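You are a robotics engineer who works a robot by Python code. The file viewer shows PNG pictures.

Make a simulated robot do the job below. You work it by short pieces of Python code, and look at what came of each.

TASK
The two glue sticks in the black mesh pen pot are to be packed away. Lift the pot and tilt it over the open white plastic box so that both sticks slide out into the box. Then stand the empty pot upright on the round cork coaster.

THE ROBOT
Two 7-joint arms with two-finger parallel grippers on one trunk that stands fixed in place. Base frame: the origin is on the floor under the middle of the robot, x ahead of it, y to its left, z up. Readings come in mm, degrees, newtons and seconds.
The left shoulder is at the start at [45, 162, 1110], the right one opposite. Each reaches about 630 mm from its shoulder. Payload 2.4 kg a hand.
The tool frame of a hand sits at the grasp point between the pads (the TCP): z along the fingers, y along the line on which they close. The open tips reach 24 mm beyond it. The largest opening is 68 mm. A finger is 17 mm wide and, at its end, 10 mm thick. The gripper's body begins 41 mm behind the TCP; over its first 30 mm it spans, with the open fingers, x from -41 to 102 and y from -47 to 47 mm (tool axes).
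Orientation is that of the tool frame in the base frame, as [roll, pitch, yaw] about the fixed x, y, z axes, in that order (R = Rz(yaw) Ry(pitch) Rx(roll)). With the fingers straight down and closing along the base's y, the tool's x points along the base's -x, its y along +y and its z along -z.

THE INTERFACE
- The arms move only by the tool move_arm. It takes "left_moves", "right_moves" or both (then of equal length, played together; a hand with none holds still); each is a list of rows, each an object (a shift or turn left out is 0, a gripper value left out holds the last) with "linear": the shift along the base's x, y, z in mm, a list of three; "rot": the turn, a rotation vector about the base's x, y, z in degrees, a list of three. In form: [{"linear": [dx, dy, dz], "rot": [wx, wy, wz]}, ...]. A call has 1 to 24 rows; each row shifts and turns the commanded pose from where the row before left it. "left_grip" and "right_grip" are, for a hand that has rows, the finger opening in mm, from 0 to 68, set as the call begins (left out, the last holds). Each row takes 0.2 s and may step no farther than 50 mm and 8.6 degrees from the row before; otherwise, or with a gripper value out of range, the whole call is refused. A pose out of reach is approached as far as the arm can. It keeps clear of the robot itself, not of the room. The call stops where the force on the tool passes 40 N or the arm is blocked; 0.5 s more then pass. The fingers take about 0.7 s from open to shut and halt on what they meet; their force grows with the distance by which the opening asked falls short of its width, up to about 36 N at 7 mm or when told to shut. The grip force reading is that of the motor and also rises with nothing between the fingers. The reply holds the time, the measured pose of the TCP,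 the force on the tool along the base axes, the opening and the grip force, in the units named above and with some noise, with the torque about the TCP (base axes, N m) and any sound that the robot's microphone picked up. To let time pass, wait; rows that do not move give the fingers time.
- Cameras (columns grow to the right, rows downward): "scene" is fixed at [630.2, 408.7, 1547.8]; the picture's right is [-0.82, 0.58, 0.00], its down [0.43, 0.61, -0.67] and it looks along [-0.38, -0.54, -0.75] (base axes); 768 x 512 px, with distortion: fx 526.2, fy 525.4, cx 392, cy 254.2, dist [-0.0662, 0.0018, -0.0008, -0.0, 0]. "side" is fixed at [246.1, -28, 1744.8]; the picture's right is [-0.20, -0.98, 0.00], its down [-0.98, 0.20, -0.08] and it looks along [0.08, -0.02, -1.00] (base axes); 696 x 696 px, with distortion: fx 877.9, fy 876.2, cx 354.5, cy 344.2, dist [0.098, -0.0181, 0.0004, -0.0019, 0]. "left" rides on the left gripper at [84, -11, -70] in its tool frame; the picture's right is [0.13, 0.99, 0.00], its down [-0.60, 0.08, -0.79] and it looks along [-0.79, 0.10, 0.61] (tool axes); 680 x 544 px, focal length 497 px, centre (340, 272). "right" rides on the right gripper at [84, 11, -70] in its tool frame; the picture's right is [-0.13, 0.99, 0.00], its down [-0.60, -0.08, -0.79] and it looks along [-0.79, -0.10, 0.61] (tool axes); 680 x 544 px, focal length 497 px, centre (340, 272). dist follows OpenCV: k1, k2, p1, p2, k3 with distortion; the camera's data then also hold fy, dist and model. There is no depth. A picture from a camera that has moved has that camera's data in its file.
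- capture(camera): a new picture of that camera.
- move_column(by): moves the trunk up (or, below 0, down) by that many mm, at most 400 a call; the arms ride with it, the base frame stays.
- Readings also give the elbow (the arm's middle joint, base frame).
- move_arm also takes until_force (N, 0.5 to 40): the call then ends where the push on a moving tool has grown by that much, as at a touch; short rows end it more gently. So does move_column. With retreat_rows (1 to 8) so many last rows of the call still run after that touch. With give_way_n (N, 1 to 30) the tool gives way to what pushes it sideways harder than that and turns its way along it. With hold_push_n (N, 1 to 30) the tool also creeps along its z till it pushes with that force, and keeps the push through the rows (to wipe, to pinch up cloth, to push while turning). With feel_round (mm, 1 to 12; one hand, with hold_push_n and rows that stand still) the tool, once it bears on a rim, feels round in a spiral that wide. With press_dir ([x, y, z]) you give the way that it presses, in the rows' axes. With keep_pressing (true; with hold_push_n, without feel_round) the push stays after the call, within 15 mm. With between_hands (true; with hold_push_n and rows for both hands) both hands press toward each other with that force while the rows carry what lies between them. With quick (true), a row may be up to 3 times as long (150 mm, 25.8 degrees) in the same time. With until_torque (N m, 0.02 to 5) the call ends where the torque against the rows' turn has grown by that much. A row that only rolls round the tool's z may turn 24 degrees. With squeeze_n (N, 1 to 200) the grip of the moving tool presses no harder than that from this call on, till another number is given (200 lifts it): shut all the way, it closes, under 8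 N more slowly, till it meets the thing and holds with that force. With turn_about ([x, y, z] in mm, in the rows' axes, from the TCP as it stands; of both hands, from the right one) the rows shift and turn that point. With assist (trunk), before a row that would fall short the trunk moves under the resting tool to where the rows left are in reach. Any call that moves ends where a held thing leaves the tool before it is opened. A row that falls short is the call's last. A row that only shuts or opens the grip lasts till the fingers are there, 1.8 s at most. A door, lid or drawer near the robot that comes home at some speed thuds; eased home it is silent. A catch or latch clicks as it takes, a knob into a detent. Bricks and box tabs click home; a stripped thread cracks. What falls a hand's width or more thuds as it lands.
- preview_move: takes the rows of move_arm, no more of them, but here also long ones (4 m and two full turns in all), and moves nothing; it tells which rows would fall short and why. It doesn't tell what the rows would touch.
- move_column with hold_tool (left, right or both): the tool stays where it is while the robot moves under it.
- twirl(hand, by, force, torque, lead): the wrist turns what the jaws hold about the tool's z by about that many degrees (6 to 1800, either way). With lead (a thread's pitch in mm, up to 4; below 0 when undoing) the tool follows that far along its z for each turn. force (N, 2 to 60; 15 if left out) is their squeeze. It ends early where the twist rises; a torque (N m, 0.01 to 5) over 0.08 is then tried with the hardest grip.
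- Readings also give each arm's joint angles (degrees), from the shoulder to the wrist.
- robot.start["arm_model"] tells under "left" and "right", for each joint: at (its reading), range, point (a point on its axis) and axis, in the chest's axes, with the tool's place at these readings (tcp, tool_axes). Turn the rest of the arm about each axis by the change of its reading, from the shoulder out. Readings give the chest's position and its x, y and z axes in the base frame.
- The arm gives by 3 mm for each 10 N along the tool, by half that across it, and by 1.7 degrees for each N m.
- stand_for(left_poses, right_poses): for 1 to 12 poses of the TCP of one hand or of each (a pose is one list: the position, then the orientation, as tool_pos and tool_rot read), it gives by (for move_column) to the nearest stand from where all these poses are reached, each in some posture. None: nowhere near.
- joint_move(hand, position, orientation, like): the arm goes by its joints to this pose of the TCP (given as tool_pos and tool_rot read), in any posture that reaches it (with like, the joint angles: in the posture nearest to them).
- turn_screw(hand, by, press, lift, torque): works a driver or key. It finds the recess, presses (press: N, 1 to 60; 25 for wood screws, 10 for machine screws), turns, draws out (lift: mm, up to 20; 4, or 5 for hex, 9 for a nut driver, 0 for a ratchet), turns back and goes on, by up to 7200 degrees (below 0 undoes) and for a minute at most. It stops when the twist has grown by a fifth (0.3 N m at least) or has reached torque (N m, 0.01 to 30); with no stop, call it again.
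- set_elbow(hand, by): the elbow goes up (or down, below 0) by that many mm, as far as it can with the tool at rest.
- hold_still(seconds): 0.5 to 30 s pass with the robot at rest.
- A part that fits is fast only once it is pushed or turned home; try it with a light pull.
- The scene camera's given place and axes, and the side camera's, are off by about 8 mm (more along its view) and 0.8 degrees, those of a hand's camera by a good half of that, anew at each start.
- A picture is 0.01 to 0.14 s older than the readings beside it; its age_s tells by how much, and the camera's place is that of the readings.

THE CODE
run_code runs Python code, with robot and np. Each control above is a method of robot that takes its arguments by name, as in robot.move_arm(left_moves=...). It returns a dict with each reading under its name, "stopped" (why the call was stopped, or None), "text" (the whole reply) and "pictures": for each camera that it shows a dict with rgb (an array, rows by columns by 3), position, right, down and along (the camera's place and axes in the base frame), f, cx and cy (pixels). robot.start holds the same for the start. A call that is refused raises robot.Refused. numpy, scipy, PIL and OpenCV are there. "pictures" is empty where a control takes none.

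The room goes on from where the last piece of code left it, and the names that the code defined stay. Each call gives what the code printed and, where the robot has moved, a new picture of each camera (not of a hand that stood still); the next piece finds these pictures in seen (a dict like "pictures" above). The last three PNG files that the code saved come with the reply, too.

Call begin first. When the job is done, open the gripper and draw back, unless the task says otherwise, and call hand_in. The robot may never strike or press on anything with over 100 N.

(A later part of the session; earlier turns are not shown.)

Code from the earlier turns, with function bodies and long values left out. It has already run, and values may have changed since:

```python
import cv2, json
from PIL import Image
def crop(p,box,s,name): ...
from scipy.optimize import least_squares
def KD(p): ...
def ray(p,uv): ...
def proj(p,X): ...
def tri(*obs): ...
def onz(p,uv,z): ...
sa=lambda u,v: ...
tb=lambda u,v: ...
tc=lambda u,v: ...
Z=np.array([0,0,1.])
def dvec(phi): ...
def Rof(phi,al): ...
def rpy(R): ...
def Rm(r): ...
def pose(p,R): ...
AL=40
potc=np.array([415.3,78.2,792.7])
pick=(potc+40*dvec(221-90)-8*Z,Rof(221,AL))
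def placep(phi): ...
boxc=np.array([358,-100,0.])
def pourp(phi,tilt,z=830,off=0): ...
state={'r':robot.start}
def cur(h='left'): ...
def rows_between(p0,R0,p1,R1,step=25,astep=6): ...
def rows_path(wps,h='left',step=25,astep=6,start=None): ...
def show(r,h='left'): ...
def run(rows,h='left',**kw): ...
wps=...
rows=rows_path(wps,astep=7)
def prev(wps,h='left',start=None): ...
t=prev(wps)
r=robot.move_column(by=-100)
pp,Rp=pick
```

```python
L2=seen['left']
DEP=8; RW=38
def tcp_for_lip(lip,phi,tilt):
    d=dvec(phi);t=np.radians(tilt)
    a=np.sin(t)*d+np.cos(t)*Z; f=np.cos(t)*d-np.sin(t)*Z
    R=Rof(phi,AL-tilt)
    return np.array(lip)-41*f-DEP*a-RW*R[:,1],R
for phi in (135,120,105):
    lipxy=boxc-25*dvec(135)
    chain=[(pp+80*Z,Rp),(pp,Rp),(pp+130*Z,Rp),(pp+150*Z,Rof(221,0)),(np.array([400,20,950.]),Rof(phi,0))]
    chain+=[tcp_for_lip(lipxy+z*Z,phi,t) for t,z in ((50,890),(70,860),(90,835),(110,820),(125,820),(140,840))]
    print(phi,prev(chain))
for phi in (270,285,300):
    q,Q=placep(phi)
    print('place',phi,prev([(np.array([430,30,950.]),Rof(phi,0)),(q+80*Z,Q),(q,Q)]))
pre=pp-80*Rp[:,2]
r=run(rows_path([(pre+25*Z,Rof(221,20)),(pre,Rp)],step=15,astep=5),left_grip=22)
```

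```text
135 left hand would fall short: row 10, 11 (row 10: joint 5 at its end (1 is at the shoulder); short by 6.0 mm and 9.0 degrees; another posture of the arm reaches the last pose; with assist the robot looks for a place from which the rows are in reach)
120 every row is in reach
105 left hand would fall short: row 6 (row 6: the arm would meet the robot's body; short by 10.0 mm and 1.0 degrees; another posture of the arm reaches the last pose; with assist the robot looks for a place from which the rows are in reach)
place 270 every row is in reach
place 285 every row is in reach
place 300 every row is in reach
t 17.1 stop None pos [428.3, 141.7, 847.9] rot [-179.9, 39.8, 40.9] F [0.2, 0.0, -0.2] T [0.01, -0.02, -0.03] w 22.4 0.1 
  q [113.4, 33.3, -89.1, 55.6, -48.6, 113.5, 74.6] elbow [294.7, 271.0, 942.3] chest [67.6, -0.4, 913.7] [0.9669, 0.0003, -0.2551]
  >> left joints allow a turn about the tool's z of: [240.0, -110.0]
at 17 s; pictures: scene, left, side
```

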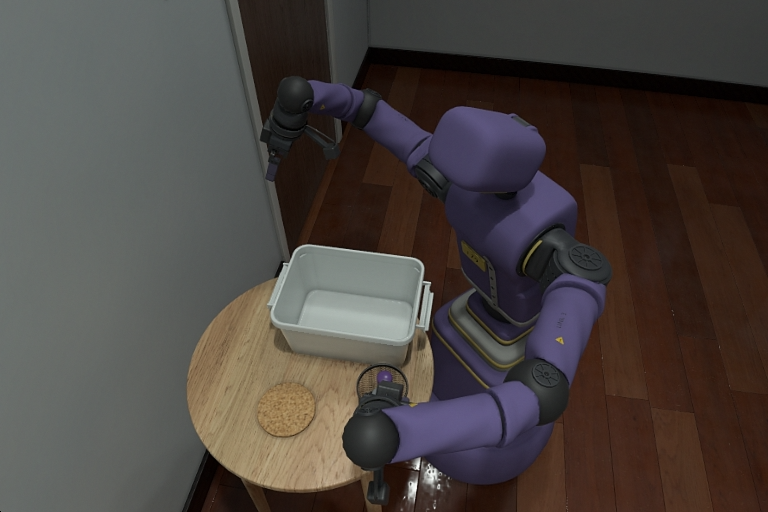

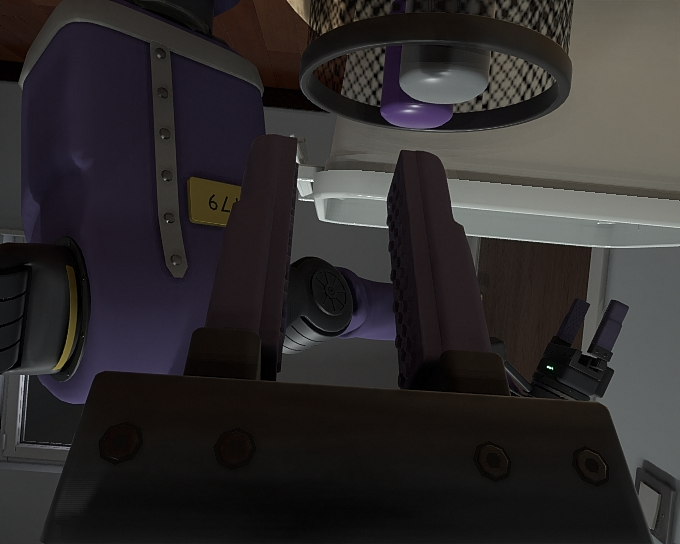

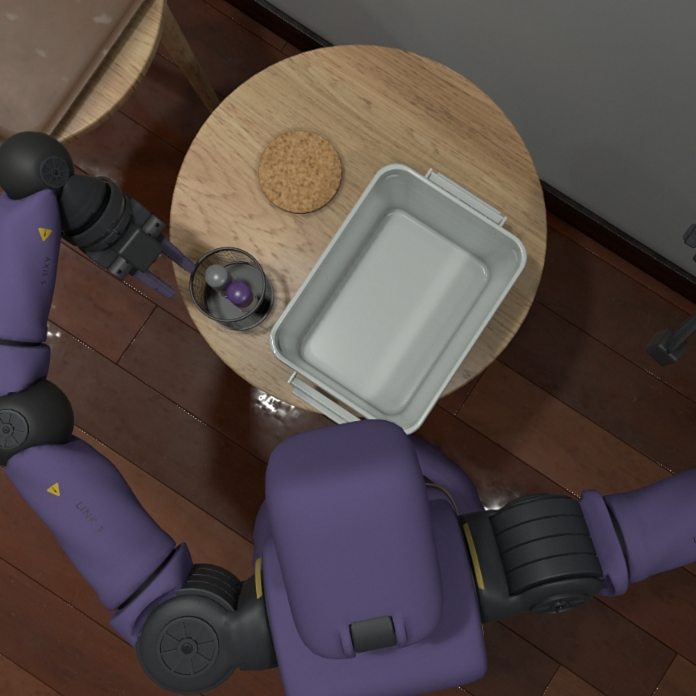

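```python
L3=seen['left']
print({k:v for k,v in L3.items() if k!='rgb'})
def circ(c,r,n=72):
    a=np.linspace(0,2*np.pi,n); return np.array(c)+r*np.stack([np.cos(a),np.sin(a),0*a],1)
def overlay(p,curves,box,s,name,gain=1.0):
    im=np.clip(p['rgb'].astype(float)*gain,0,255).astype(np.uint8)[box[1]:box[3],box[0]:box[2]]
    im=cv2.resize(im,None,fx=s,fy=s,interpolation=cv2.INTER_CUBIC)
    for c in curves:
        for u,v in proj(p,c):
            cv2.circle(im,(int((u-box[0]+.5)*s),int((v-box[1]+.5)*s)),2,(255,0,0),-1)
    Image.fromarray(im).save(name)
overlay(L3,[circ(potc,41.2)],(270,0,600,200),3,'a.png',1.8)
overlay(L2,[circ(potc,41.2)],(330,0,660,200),3,'b.png',1.5)
```

```text
{'position': array([504.6, 221.9, 850.1]), 'right': array([ 0.7, -0.7, -0.1]), 'down': array([ 0.1, -0. ,  1. ]), 'along': array([-0.7, -0.7,  0. ]), 'f': 496.9, 'cx': 340.0, 'cy': 272.0, 'age_s': 0.12}
at 17 s; pictures: a.png, b.png
```

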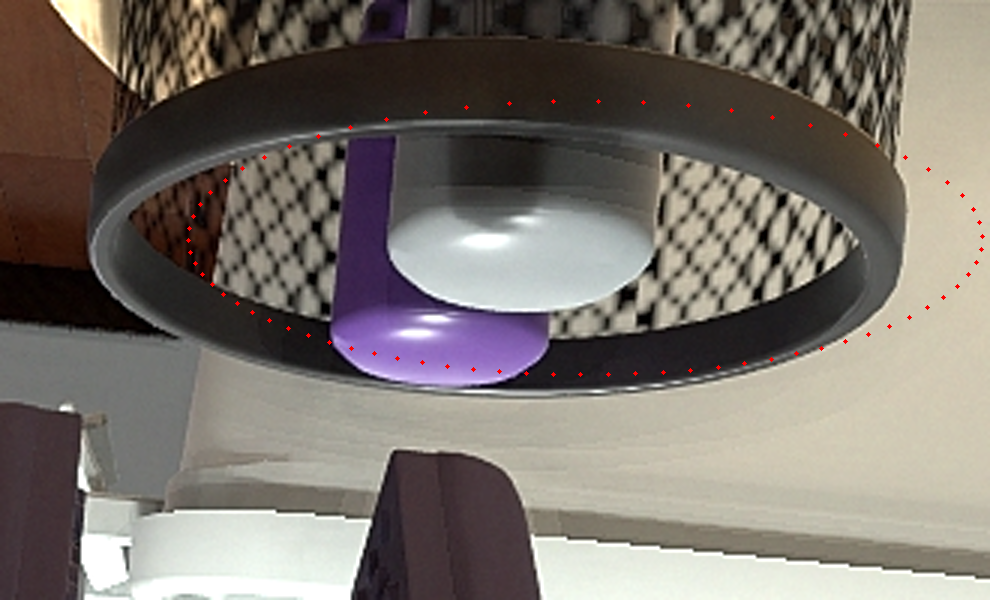

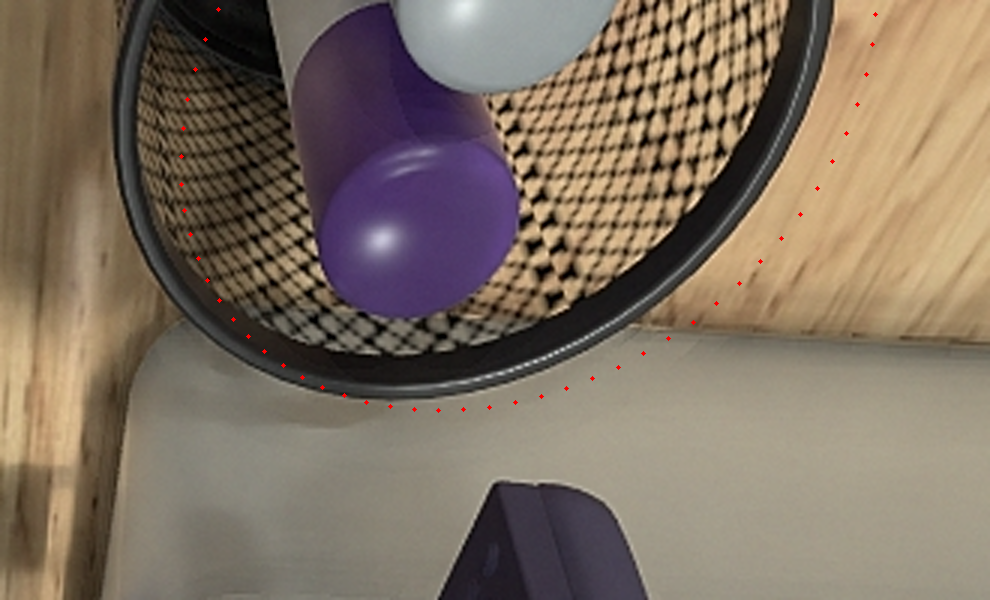

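```python
p3,R3=cur()
def tool2w(v,p=None,R=None):
    if p is None: p,R=cur()
    return p+np.atleast_2d(v)@R.T
camt={'position':np.array([84,-11,-70.]),'f':496.9,'cx':340.,'cy':272.}
for k in ('right','down','along'): camt[k]=R3.T@L3[k]
camt['position']=R3.T@(L3['position']-p3)
np.set_printoptions(precision=2)
print(camt)
for w in (22.4,68.1):
    print(w,proj(camt,[[8.5,-w/2,24],[8.5,w/2,24],[-8.5,-w/2,24],[-8.5,w/2,24]]).tolist())
def zoom(p,box,s,name,gain=2.5):
    im=(255*np.clip((p['rgb']/255.)**0.6*gain/2,0,1)).astype(np.uint8)[box[1]:box[3],box[0]:box[2]]
    Image.fromarray(cv2.resize(im,None,fx=s,fy=s,interpolation=cv2.INTER_CUBIC)).save(name)
zoom(L3,(180,110,520,410),3,'a.png',3)
zoom(L2,(80,100,620,420),2,'b.png',3)
```

```text
{'position': array([ 83.24, -10.79, -72.2 ]), 'f': 496.9, 'cx': 340.0, 'cy': 272.0, 'right': array([ 0.13,  0.99, -0.  ]), 'down': array([-0.61,  0.08, -0.79]), 'along': array([-0.79,  0.1 ,  0.61])}
22.4 [[296.9130597747763, 140.63981188442574], [389.96802437447514, 150.43468119051127], [292.9572152367507, 193.16078352654108], [376.7391271140567, 201.05997162886865]]
68.1 [[198.13554216369195, 130.2425925684854], [481.26108624481583, 160.04409443803684], [204.38394634464592, 184.8098531629397], [459.25721635383877, 208.8400030717444]]
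at 17 s; pictures: a.png, b.png
```

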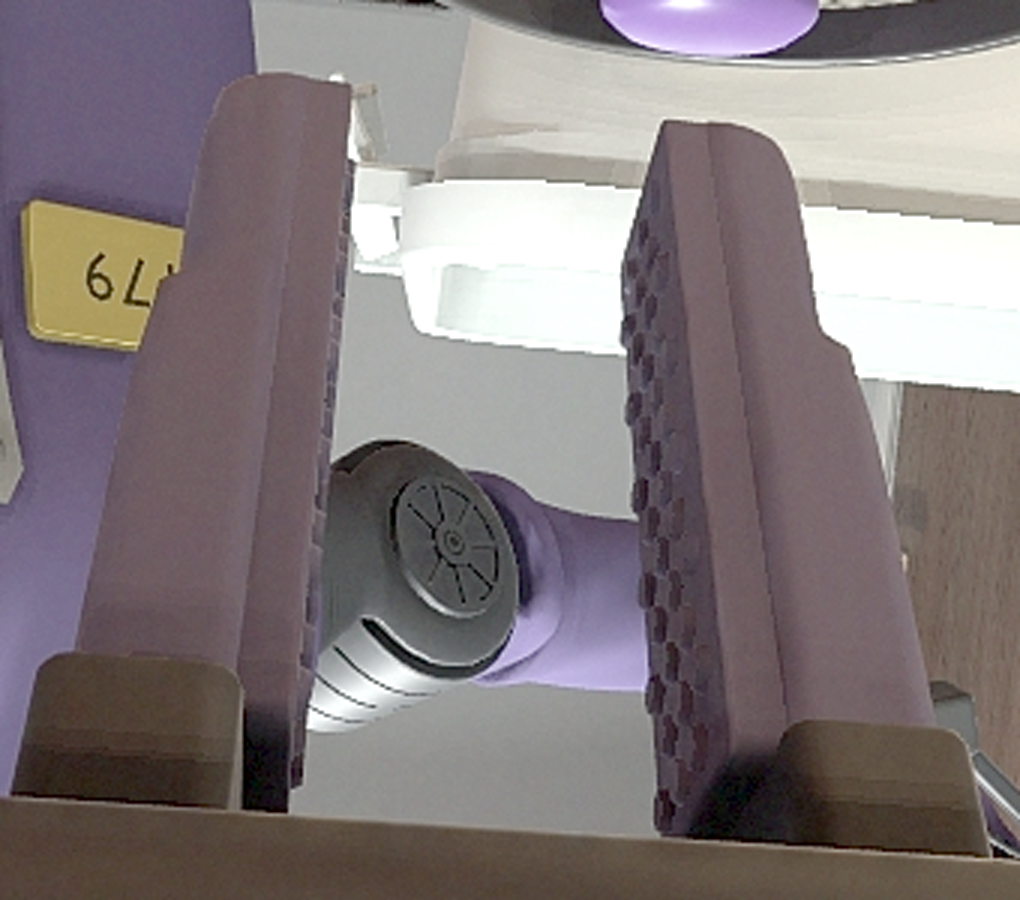

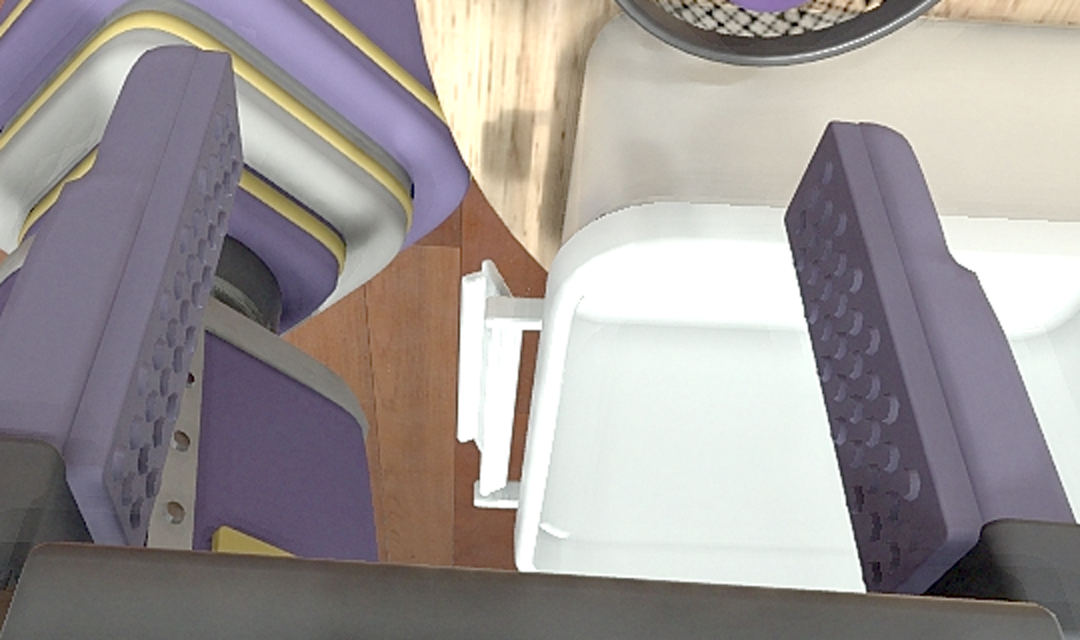

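```python
def corr(p,dy=-1.4,da=3.5,dd=-0.0):
    q=dict(p); q['position']=np.array(p['position'])+dy*np.array(p['right'])+da*np.array(p['along'])+dd*np.array(p['down']); return q
obs=np.array([[296.5,138],[401.5,150.5],[195,126.5],[496.5,161]])
def res(x):
    pts=[[8.5,s*(w/2+x[3]),24] for w in (22.4,68.1) for s in (-1,1)]
    return (proj(corr(camt,*x[:3]),pts)-obs).ravel()
f=least_squares(res,[0,0,0,1.]);print(f.x,f.fun); CC=f.x[:3]
u3=[(270+u/3-.33,v/3-.33) for u,v in [(97,245),(135,190),(250,147),(450,126),(650,137),(800,175),(887,235),(860,315),(750,365),(550,392),(350,378),(200,338),(120,288)]]
u2=[(330+u/3-.33,v/3-.33) for u,v in [(130,30),(122,120),(140,220),(200,315),(300,375),(400,390),(520,372),(620,325),(720,235),(790,125),(826,20)]]
def fitrim(sets,c0,r0=40):
    def res(x):
        out=[]
        for p,us in sets:
            c=proj(p,circ(x[:3],x[3],1500))
            out+=[np.min(np.linalg.norm(c-np.array(u),axis=1)) for u in us]
        return out
    f=least_squares(res,list(c0)+[r0],diff_step=1e-4);return f.x,np.round(f.fun,1)
print(fitrim([(L3,u3),(L2,u2)],potc))
print(fitrim([(corr(L3,*CC),u3),(corr(L2,*CC),u2)],potc))
```

```text
[-1.39  4.03 -0.72  1.04] [ 0.39  0.64  0.56 -0.75 -0.58  1.31 -0.36 -1.3 ]
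(array([412.54,  88.77, 797.41,  40.42]), array([1.9, 1.7, 0.3, 1. , 0.4, 0.3, 1.1, 2.5, 0.7, 0.3, 0.2, 0.1, 0. , 0.5, 1.2, 1.8, 1.4, 0.8, 0.3, 1.2, 1.8, 0.9, 0.3, 1.5]))
(array([410.31,  89.6 , 797.96,  39.6 ]), array([1.1, 1.1, 0.1, 1.1, 0.4, 0.2, 0.3, 1.8, 0.4, 0.5, 0.2, 0.3, 0.5, 1. , 0.7, 1.2, 0.9, 0.5, 0.2, 1.1, 1.6, 0.5, 0.3, 0.8]))
at 17 s; pictures: none, as the robot has not moved
```

```python
potc2=np.array([410.3,89.6,798.0]); RW=36.5
Rp=Rof(221,AL)
pp=potc2+RW*dvec(131)-2*dvec(221)-DEP*Z
print(pp,prev([(pp-52*Rp[:,2],Rp),(pp,Rp),(pp+100*Z,Rp)]))
r=run(rows_path([(pp-52*Rp[:,2],Rp)],step=8)+[{'linear':[0,0,0],'rot':[0,0,0]}]*2,until_force=5)
L4=r['pictures'].get('left') or robot.capture(camera='left')['pictures']['left']
overlay(corr(L4,*CC),[circ(potc2,39.6)],(200,0,620,300),2,'a.png',2)
Tn=robot.capture(camera='side')['pictures']['side']
overlay(Tn,[tool2w([[x,s*12,24] for x in (-8.5,8.5) for s in (-1,1)]),circ(potc2,39.6,24)],(120,210,300,350),5,'b.png',1.5)
```

```text
[387.86 118.46 790.  ] every row is in reach
t 18.6 stop None pos [413.6, 141.3, 829.4] rot [-180.0, 40.2, 40.9] F [-0.5, -0.3, 0.0] T [-0.01, -0.01, -0.04] w 22.4 0.0 
  q [110.9, 38.4, -89.0, 65.9, -48.2, 108.6, 77.4] elbow [281.0, 290.1, 932.0] chest [67.6, -0.4, 913.7] [0.9669, 0.0003, -0.2551]
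  >> left joints allow a turn about the tool's z of: [250.0, -120.0]
at 19 s; pictures: scene, left, side, a.png, b.png
```

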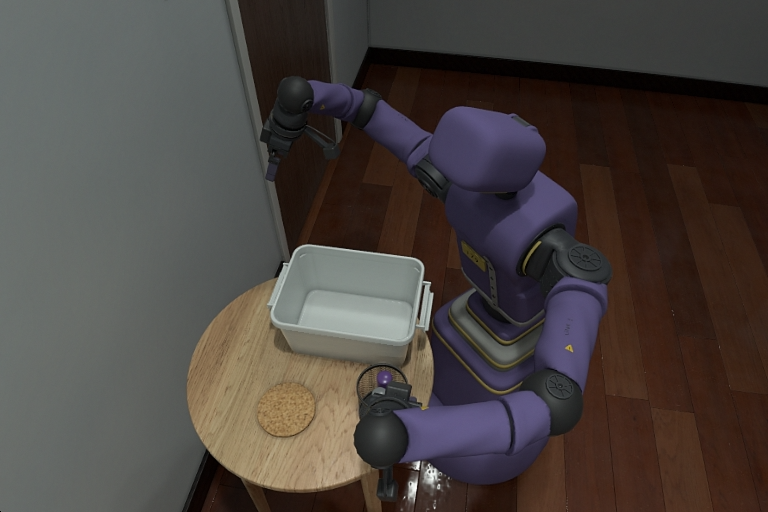

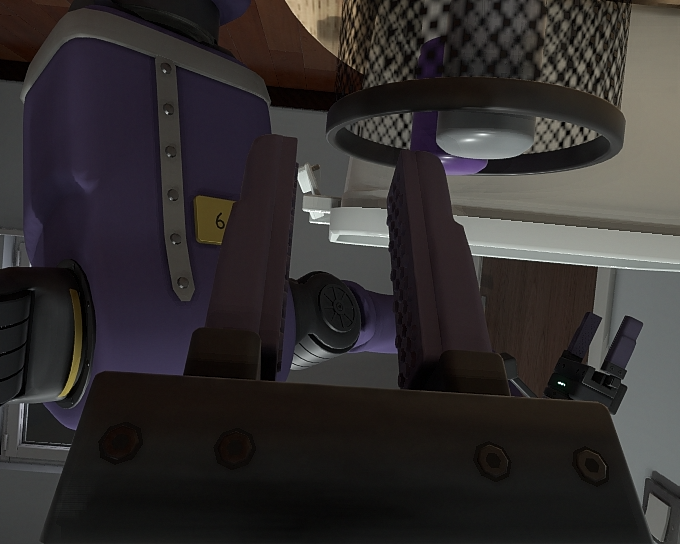

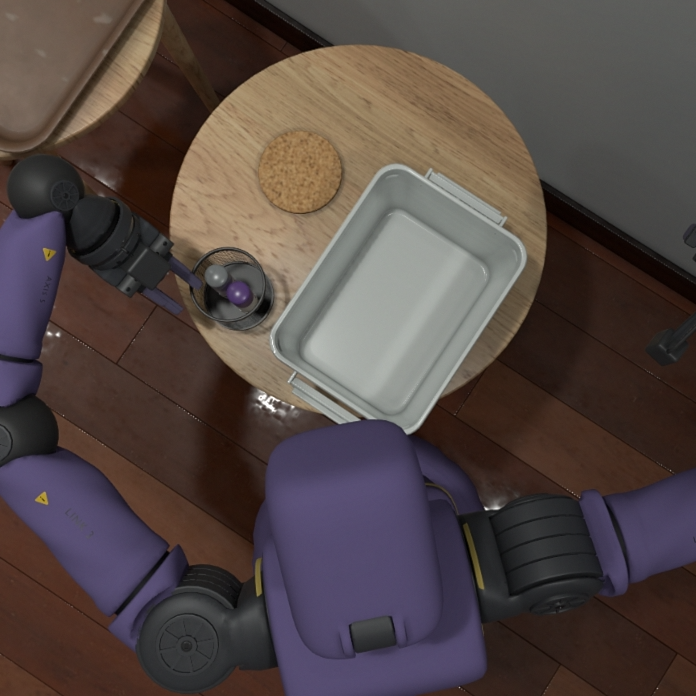

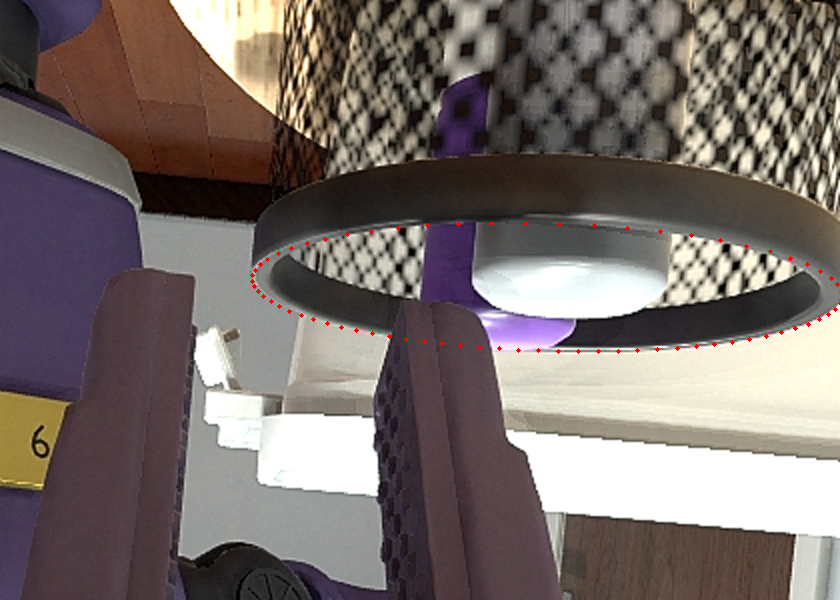

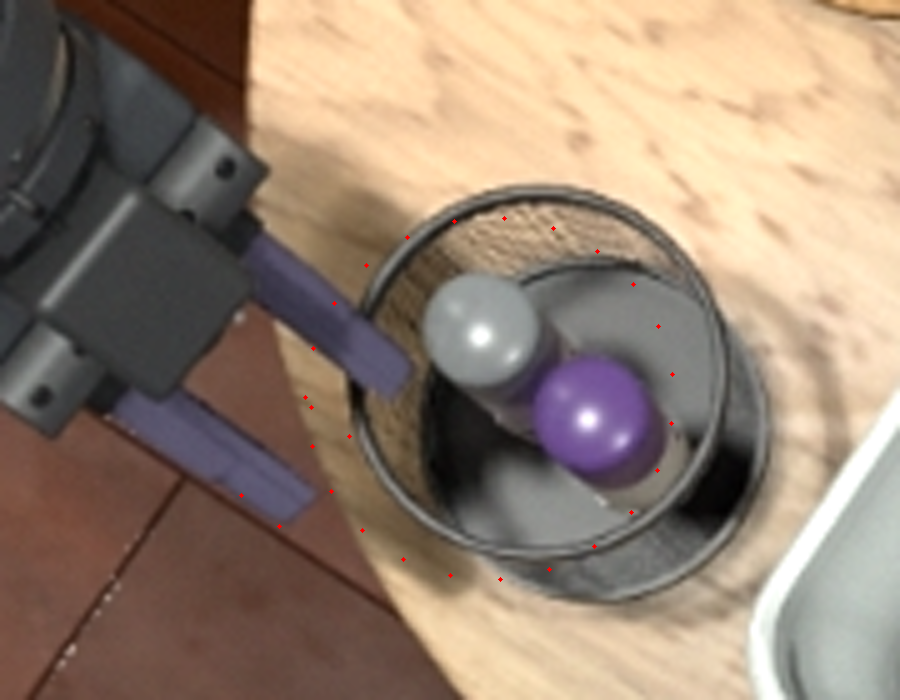

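```python
still=lambda n:[{'linear':[0,0,0],'rot':[0,0,0]}]*n
r=run(still(3),left_grip=18)
r=run(rows_path([(pp,Rp)],step=4),until_force=3)
Tn=robot.capture(camera='side')['pictures']['side']
overlay(Tn,[],(120,210,300,350),5,'b.png',1.5)
```

```text
t 19.6 stop None pos [413.8, 141.8, 828.9] rot [-179.9, 40.2, 40.9] F [-0.1, -0.3, -0.9] T [-0.03, 0.0, -0.02] w 18.7 0.1 
  q [110.9, 38.4, -89.1, 65.8, -48.2, 108.7, 77.3] elbow [281.0, 290.1, 932.0] chest [67.6, -0.4, 913.7] [0.9669, 0.0003, -0.2551]
  >> left joints allow a turn about the tool's z of: [250.0, -120.0]
t 22.8 stop None pos [387.0, 116.2, 789.3] rot [-179.8, 40.1, 41.0] F [0.4, -1.1, -0.1] T [0.01, 0.02, 0.01] w 18.7 0.1 
  q [110.0, 42.9, -94.6, 82.0, -46.6, 96.1, 81.8] elbow [274.5, 306.1, 919.6] chest [69.1, -1.1, 907.1] [0.9655, 0.0003, -0.2602]
  >> left joints allow a turn about the tool's z of: [260.0, -110.0]
at 23 s; pictures: scene, left, side, b.png
```

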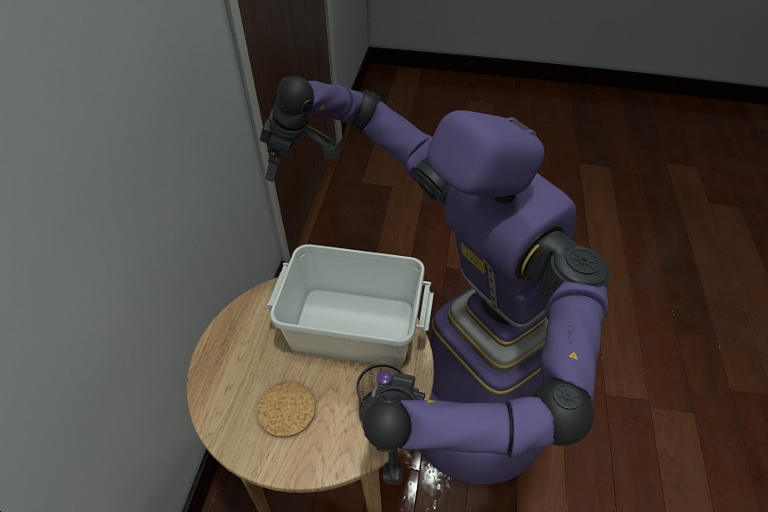

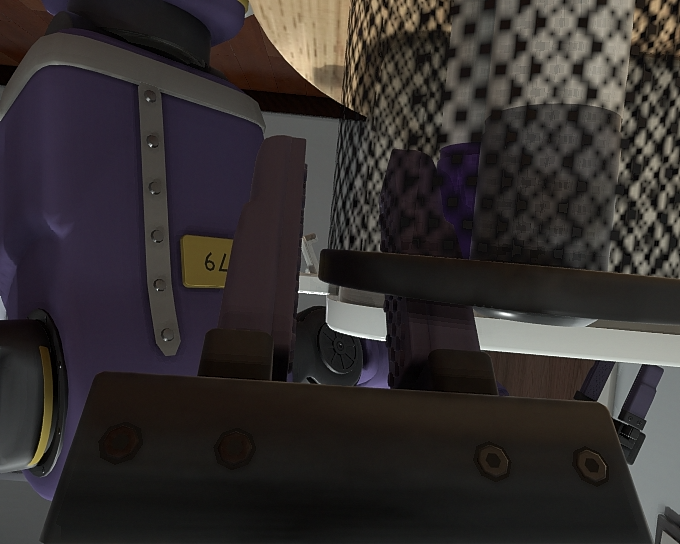

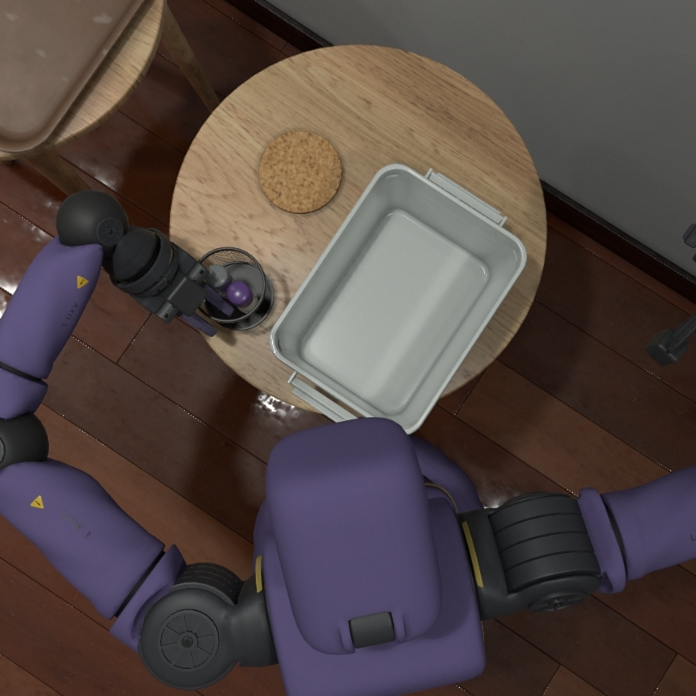

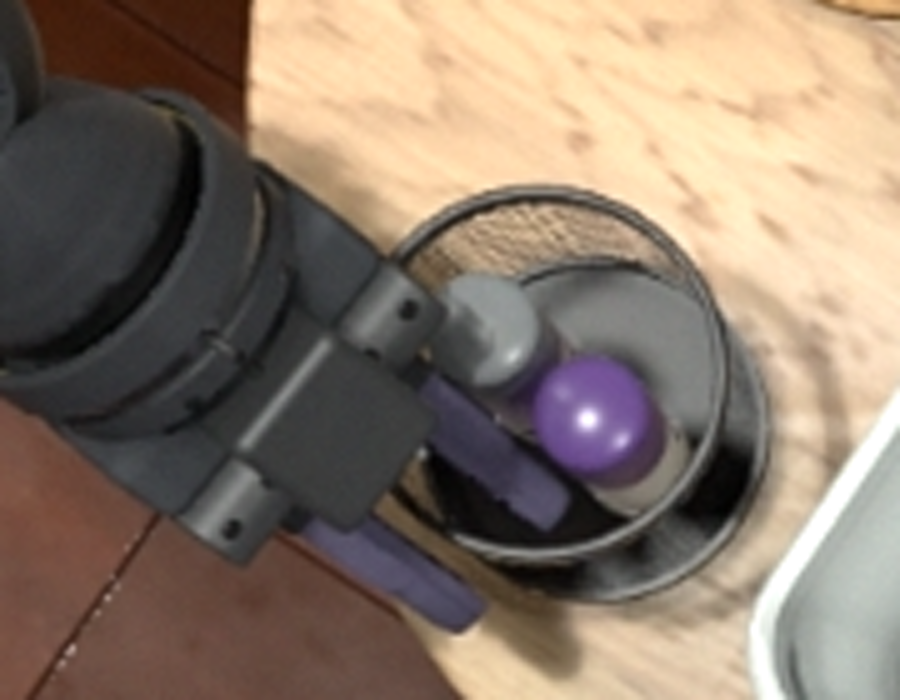

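```python
L5=seen['left']
r0=robot.hold_still(seconds=1.0); print('F0',r0['left_contact_force'],r0['left_wrist_torque'])
r=run(still(8),left_grip=0,squeeze_n=22)
Tn=robot.capture(camera='side')['pictures']['side']
overlay(Tn,[],(120,210,300,350),5,'b.png',1.5)
```

```text
F0 [0.1, 0.1, -0.9] [0.0, 0.01, 0.0]
t 26.1 stop None pos [385.6, 117.3, 789.0] rot [-179.9, 39.5, 41.4] F [-0.3, 1.4, 2.2] T [0.05, -0.03, -0.01] w 8.1 24.5 
  q [110.3, 43.3, -94.6, 82.8, -46.9, 95.5, 82.5] elbow [272.7, 308.1, 918.9] chest [68.8, -0.9, 907.2] [0.9656, 0.0002, -0.2599]
  >> left joints allow a turn about the tool's z of: [260.0, -110.0]
at 26 s; pictures: scene, left, side, b.png
```

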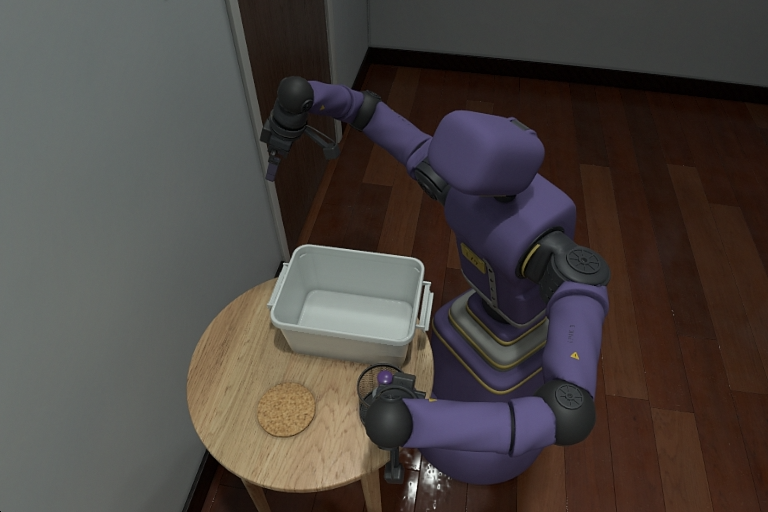

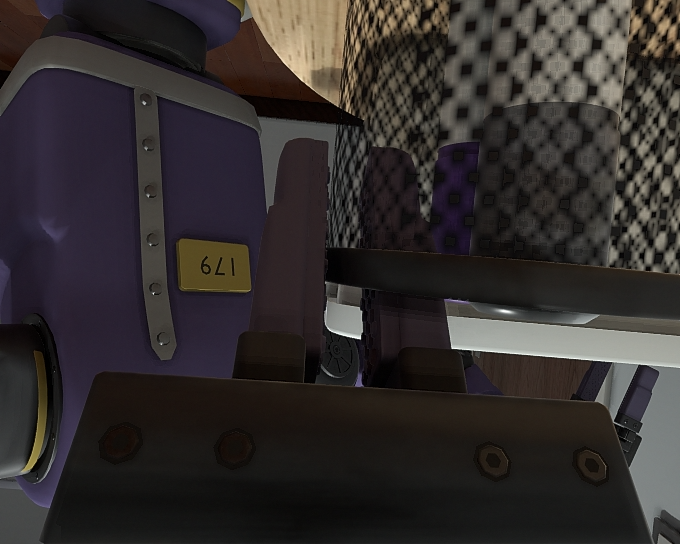

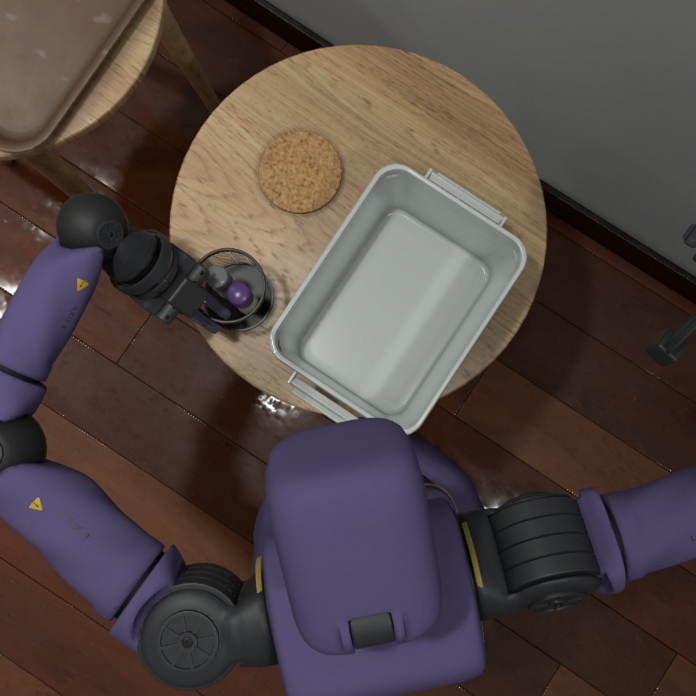

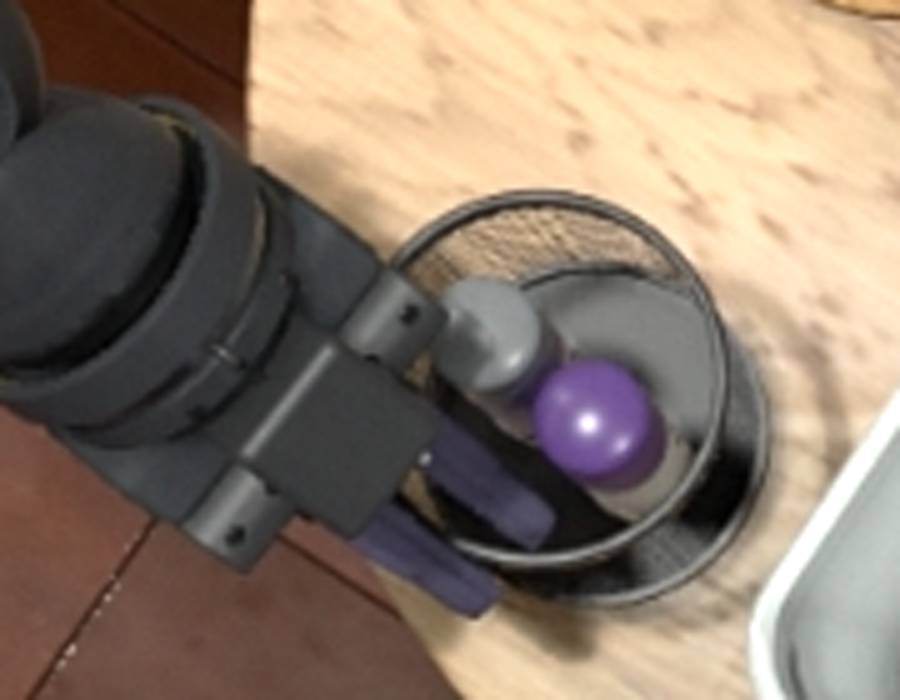

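```python
L6=seen['left']; pg,Rg=cur()
r=run(rows_path([(pg+25*Z,Rg)],step=4)+still(5))
```

```text
t 28.6 stop None pos [387.6, 118.5, 815.1] rot [-179.7, 39.7, 41.5] F [0.1, 0.7, -1.9] T [0.08, 0.06, 0.04] w 8.1 24.9 
  q [113.2, 43.1, -93.2, 82.0, -45.0, 98.8, 84.6] elbow [270.8, 309.0, 931.7] chest [69.2, -1.0, 907.1] [0.9655, 0.0003, -0.2604]
  >> left joints allow a turn about the tool's z of: [260.0, -110.0]
at 29 s; pictures: scene, left, side
```

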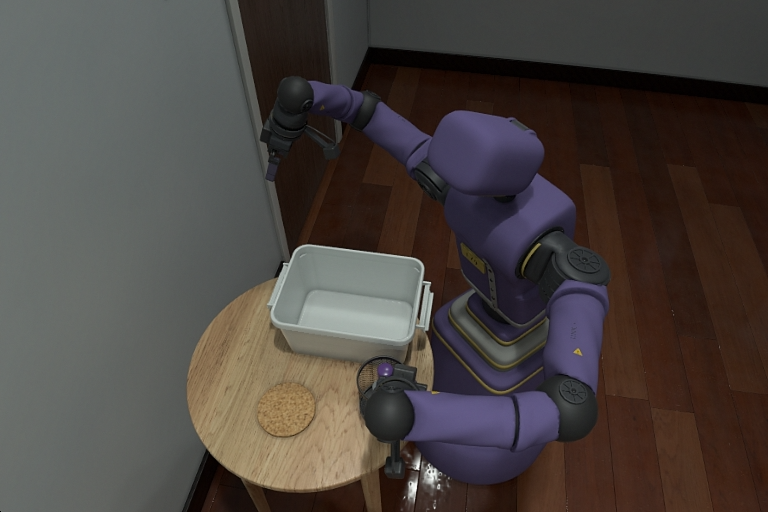

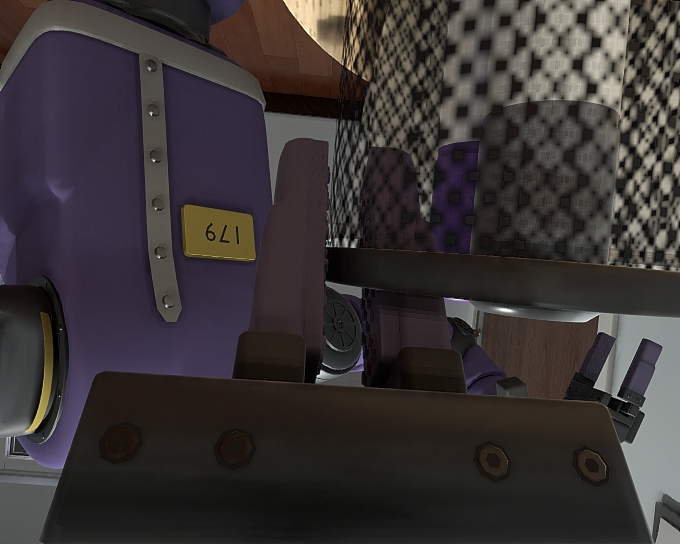

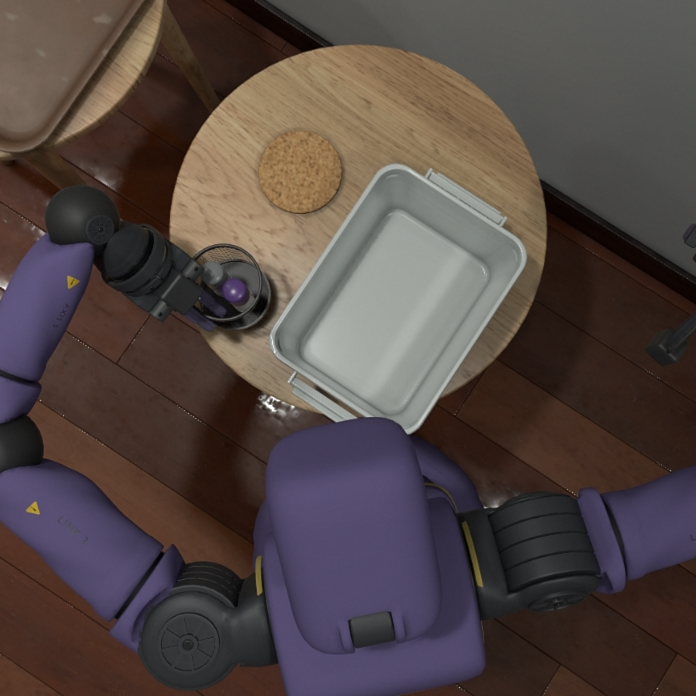

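```python
boxc2=np.array([354,-89,0.]); PHI=122
lipxy=boxc2-35*dvec(135)
pourchain=[tcp_for_lip(lipxy+z*Z,PHI,t) for t,z in ((40,915),(55,892),(70,865),(90,832),(100,826),(110,824),(120,826),(130,842),(140,865))]
for q,Q in pourchain: print(q,rpy(Q))
up=[(np.array([388,118,890.]),Rof(221,40)),(np.array([392,105,940.]),Rof(221,20)),(np.array([400,40,948.]),Rof(180,5))]
print(prev(up+pourchain))
```

```text
[ 429.07 -125.4   935.23] [180.   0. -58.]
[ 425.64 -119.91  921.  ] [180. -15. -58.]
[ 421.12 -112.67  900.79] [180. -30. -58.]
[ 413.94 -101.19  873.  ] [180. -50. -58.]
[410.1  -95.05 867.77] [180. -60. -58.]
[406.26 -88.89 865.26] [180. -70. -58.]
[402.51 -82.9  865.51] [180. -80. -58.]
[398.98 -77.25 878.55] [122. -90.   0.]
[395.78 -72.13 897.48] [  0. -80. 122.]
left hand would fall short: row 4, 5 (row 4: the arm would meet the robot's body; short by 53.0 mm and 19.0 degrees; another posture of the arm reaches the last pose; with assist the robot looks for a place from which the rows are in reach)
at 29 s; pictures: scene, side
```

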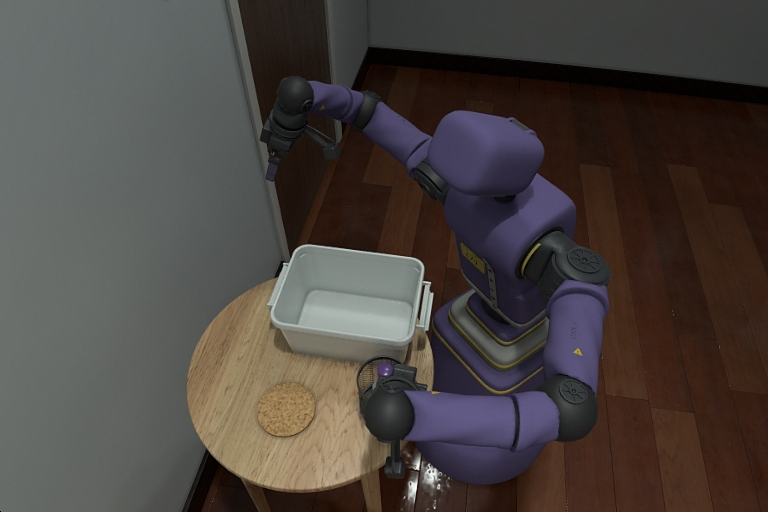

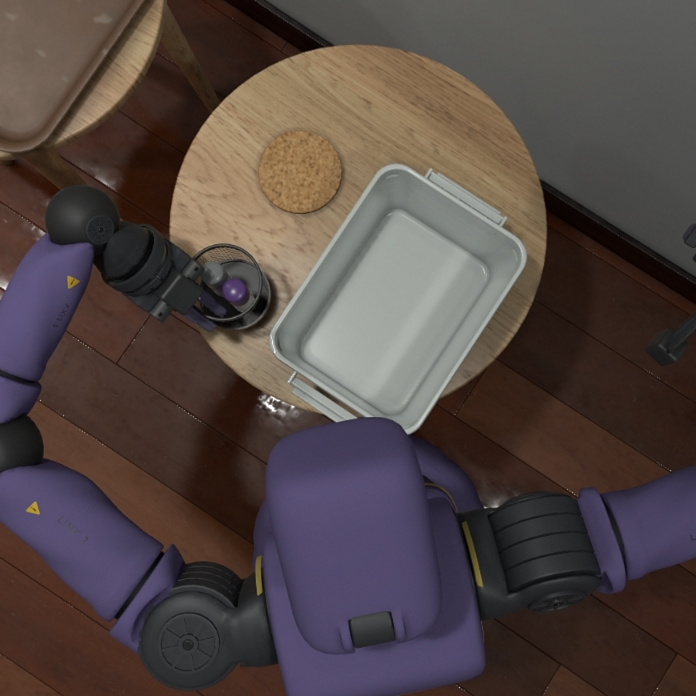

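```python
e=dvec(135)
mid=[tcp_for_lip(boxc2+70*e+20*dvec(45)+920*Z,135,45),tcp_for_lip(boxc2+20*e+888*Z,PHI,60),tcp_for_lip(boxc2-20*e+858*Z,PHI,75)]
for q,Q in mid: print(q)
print(prev(up+mid+pourchain[3:]))
```

```text
[368.95 -24.05 943.33]
[385.35 -78.78 919.51]
[408.81 -99.35 895.53]
every row is in reach
at 29 s; pictures: scene, side
```

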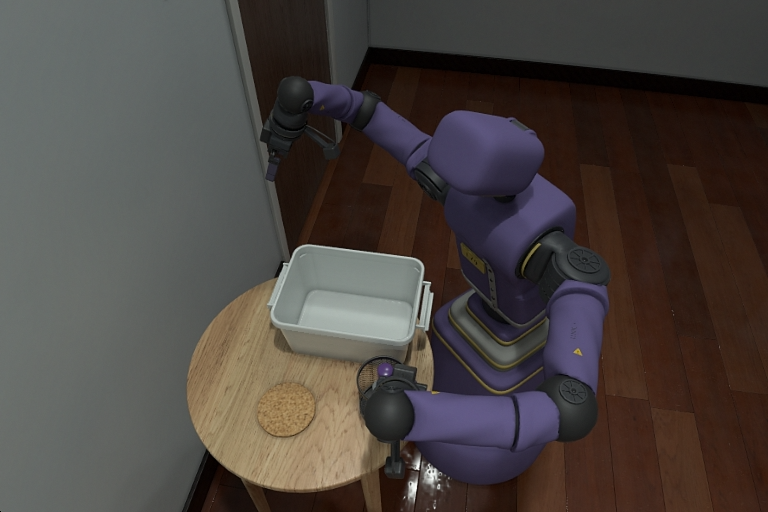

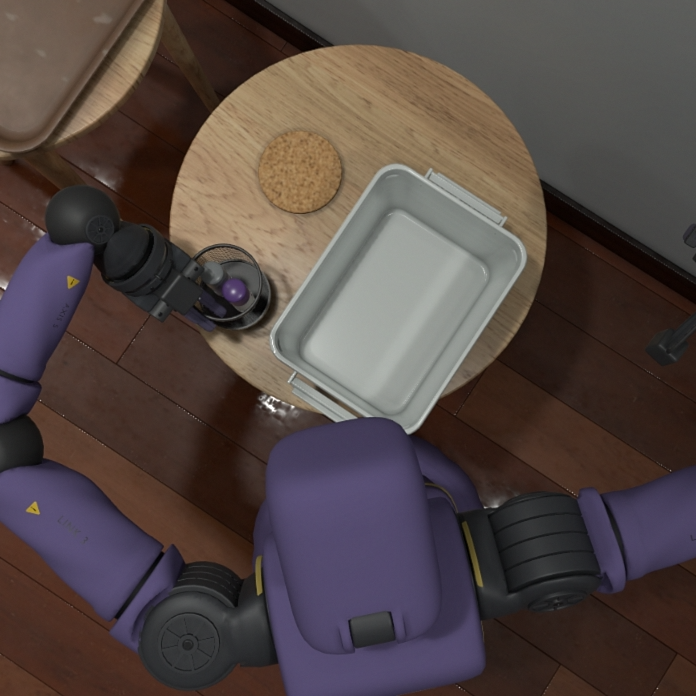

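```python
r=run(rows_path(up,step=12,astep=4))
```

```text
t 33.7 stop None pos [399.3, 38.2, 947.3] rot [179.9, 5.0, -0.2] F [-0.7, -0.2, -1.8] T [0.05, 0.01, 0.01] w 8.0 24.7 
  q [142.9, 15.8, -99.9, 70.8, -51.3, 105.6, 56.5] elbow [272.1, 201.9, 1050.8] chest [67.6, -2.6, 912.7] [0.9666, 0.0005, -0.2562]
  >> left joints allow a turn about the tool's z of: [230.0, -140.0]
at 34 s; pictures: scene, left, side
```

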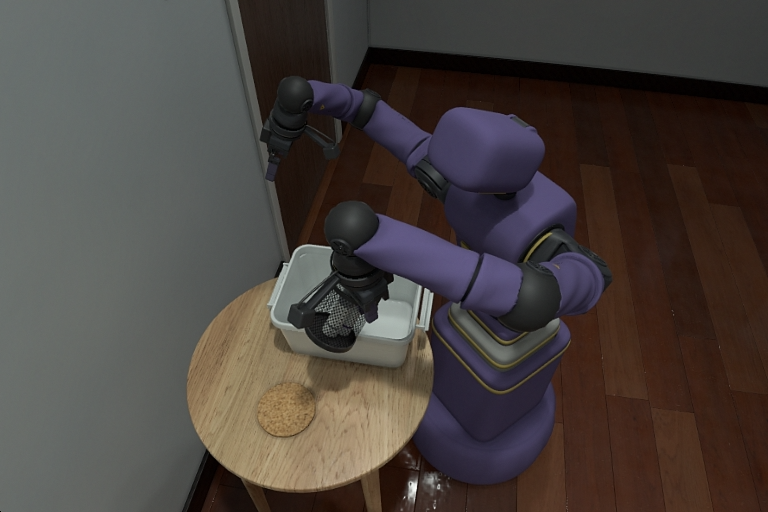

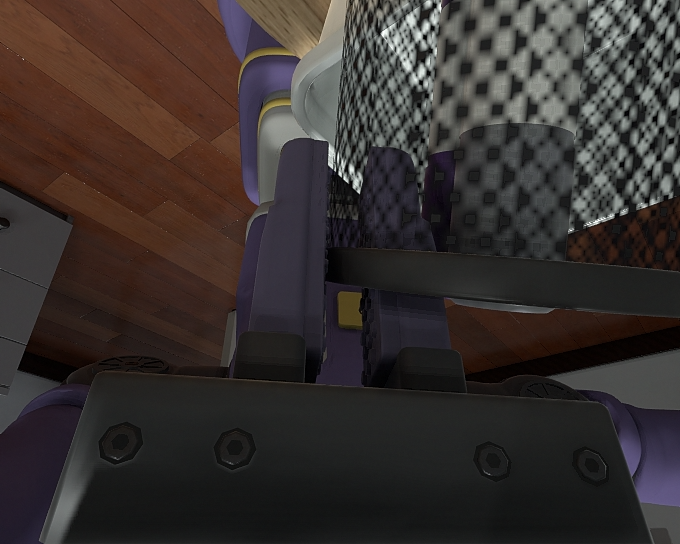

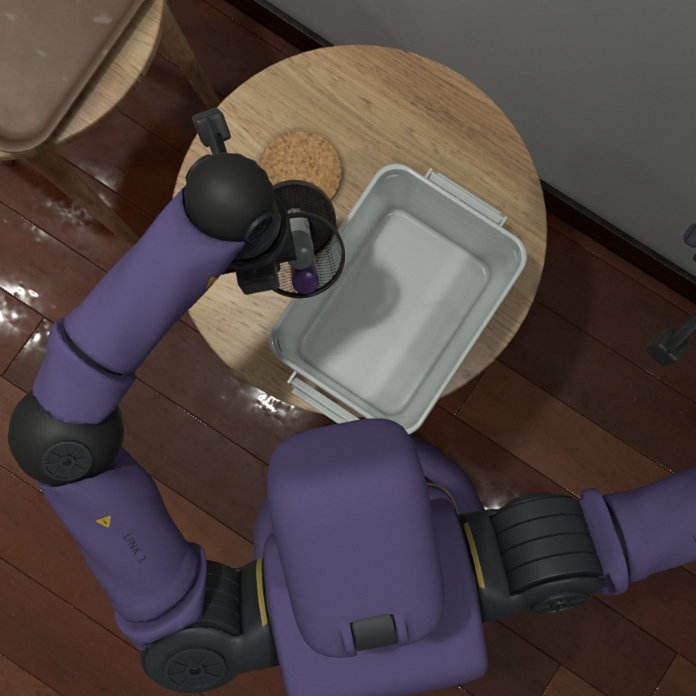

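```python
t=prev(mid+pourchain[3:]);print(t)
if 'short' not in t: r=run(rows_path(mid,step=12,astep=3.5))
```

```text
every row is in reach
t 39.5 stop None pos [408.7, -98.9, 895.1] rot [-179.8, -34.7, -58.2] F [0.1, -0.2, -1.5] T [0.11, 0.01, 0.0] w 8.0 24.5 
  q [129.7, 14.8, -89.9, 95.4, -80.6, 62.3, 26.8] elbow [295.6, 195.6, 1004.9] chest [66.9, -2.2, 909.0] [0.9664, 0.0006, -0.2571]
  >> left joints allow a turn about the tool's z of: [190.0, -150.0]
at 39 s; pictures: scene, left, side
```

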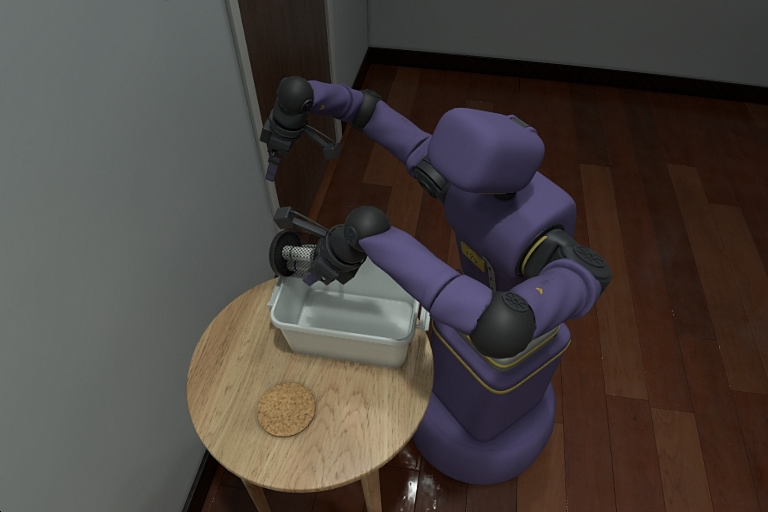

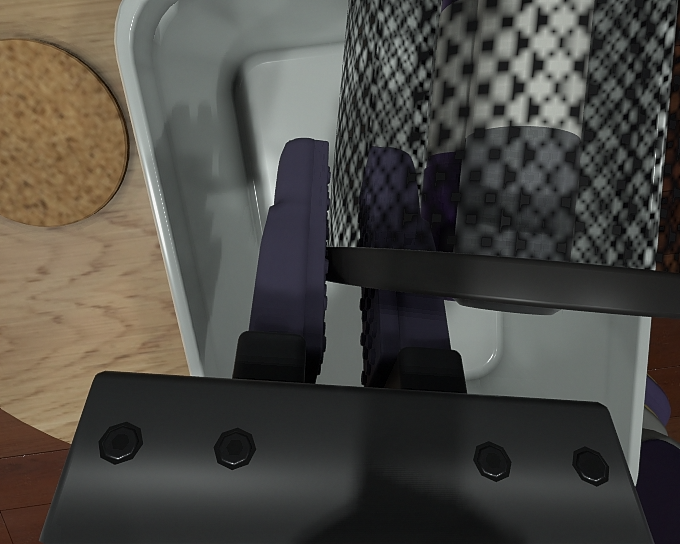

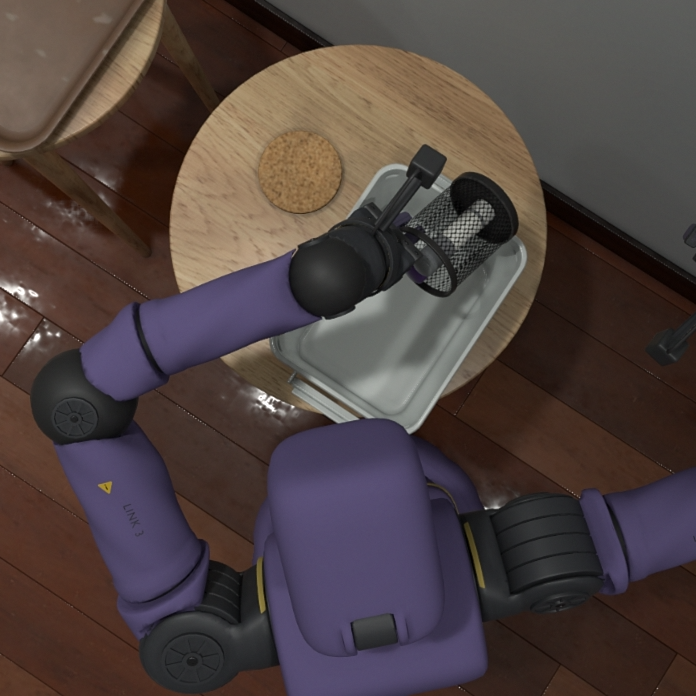

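```python
L7=seen['left']
r=run(rows_path(pourchain[3:5],step=6,astep=2)+still(3),until_force=5)
```

```text
t 42.8 stop None pos [409.9, -95.7, 867.0] rot [180.0, -59.8, -57.8] F [-0.1, -1.3, -1.0] T [0.11, -0.03, 0.04] w 8.1 23.5 
  q [117.3, 27.2, -92.1, 117.3, -122.2, 41.4, 53.0] elbow [301.8, 249.4, 955.0] chest [66.9, -2.0, 909.0] [0.9664, 0.0005, -0.2572]
  >> left joints allow a turn about the tool's z of: [290.0, -180.0]
at 43 s; pictures: scene, left, side
```

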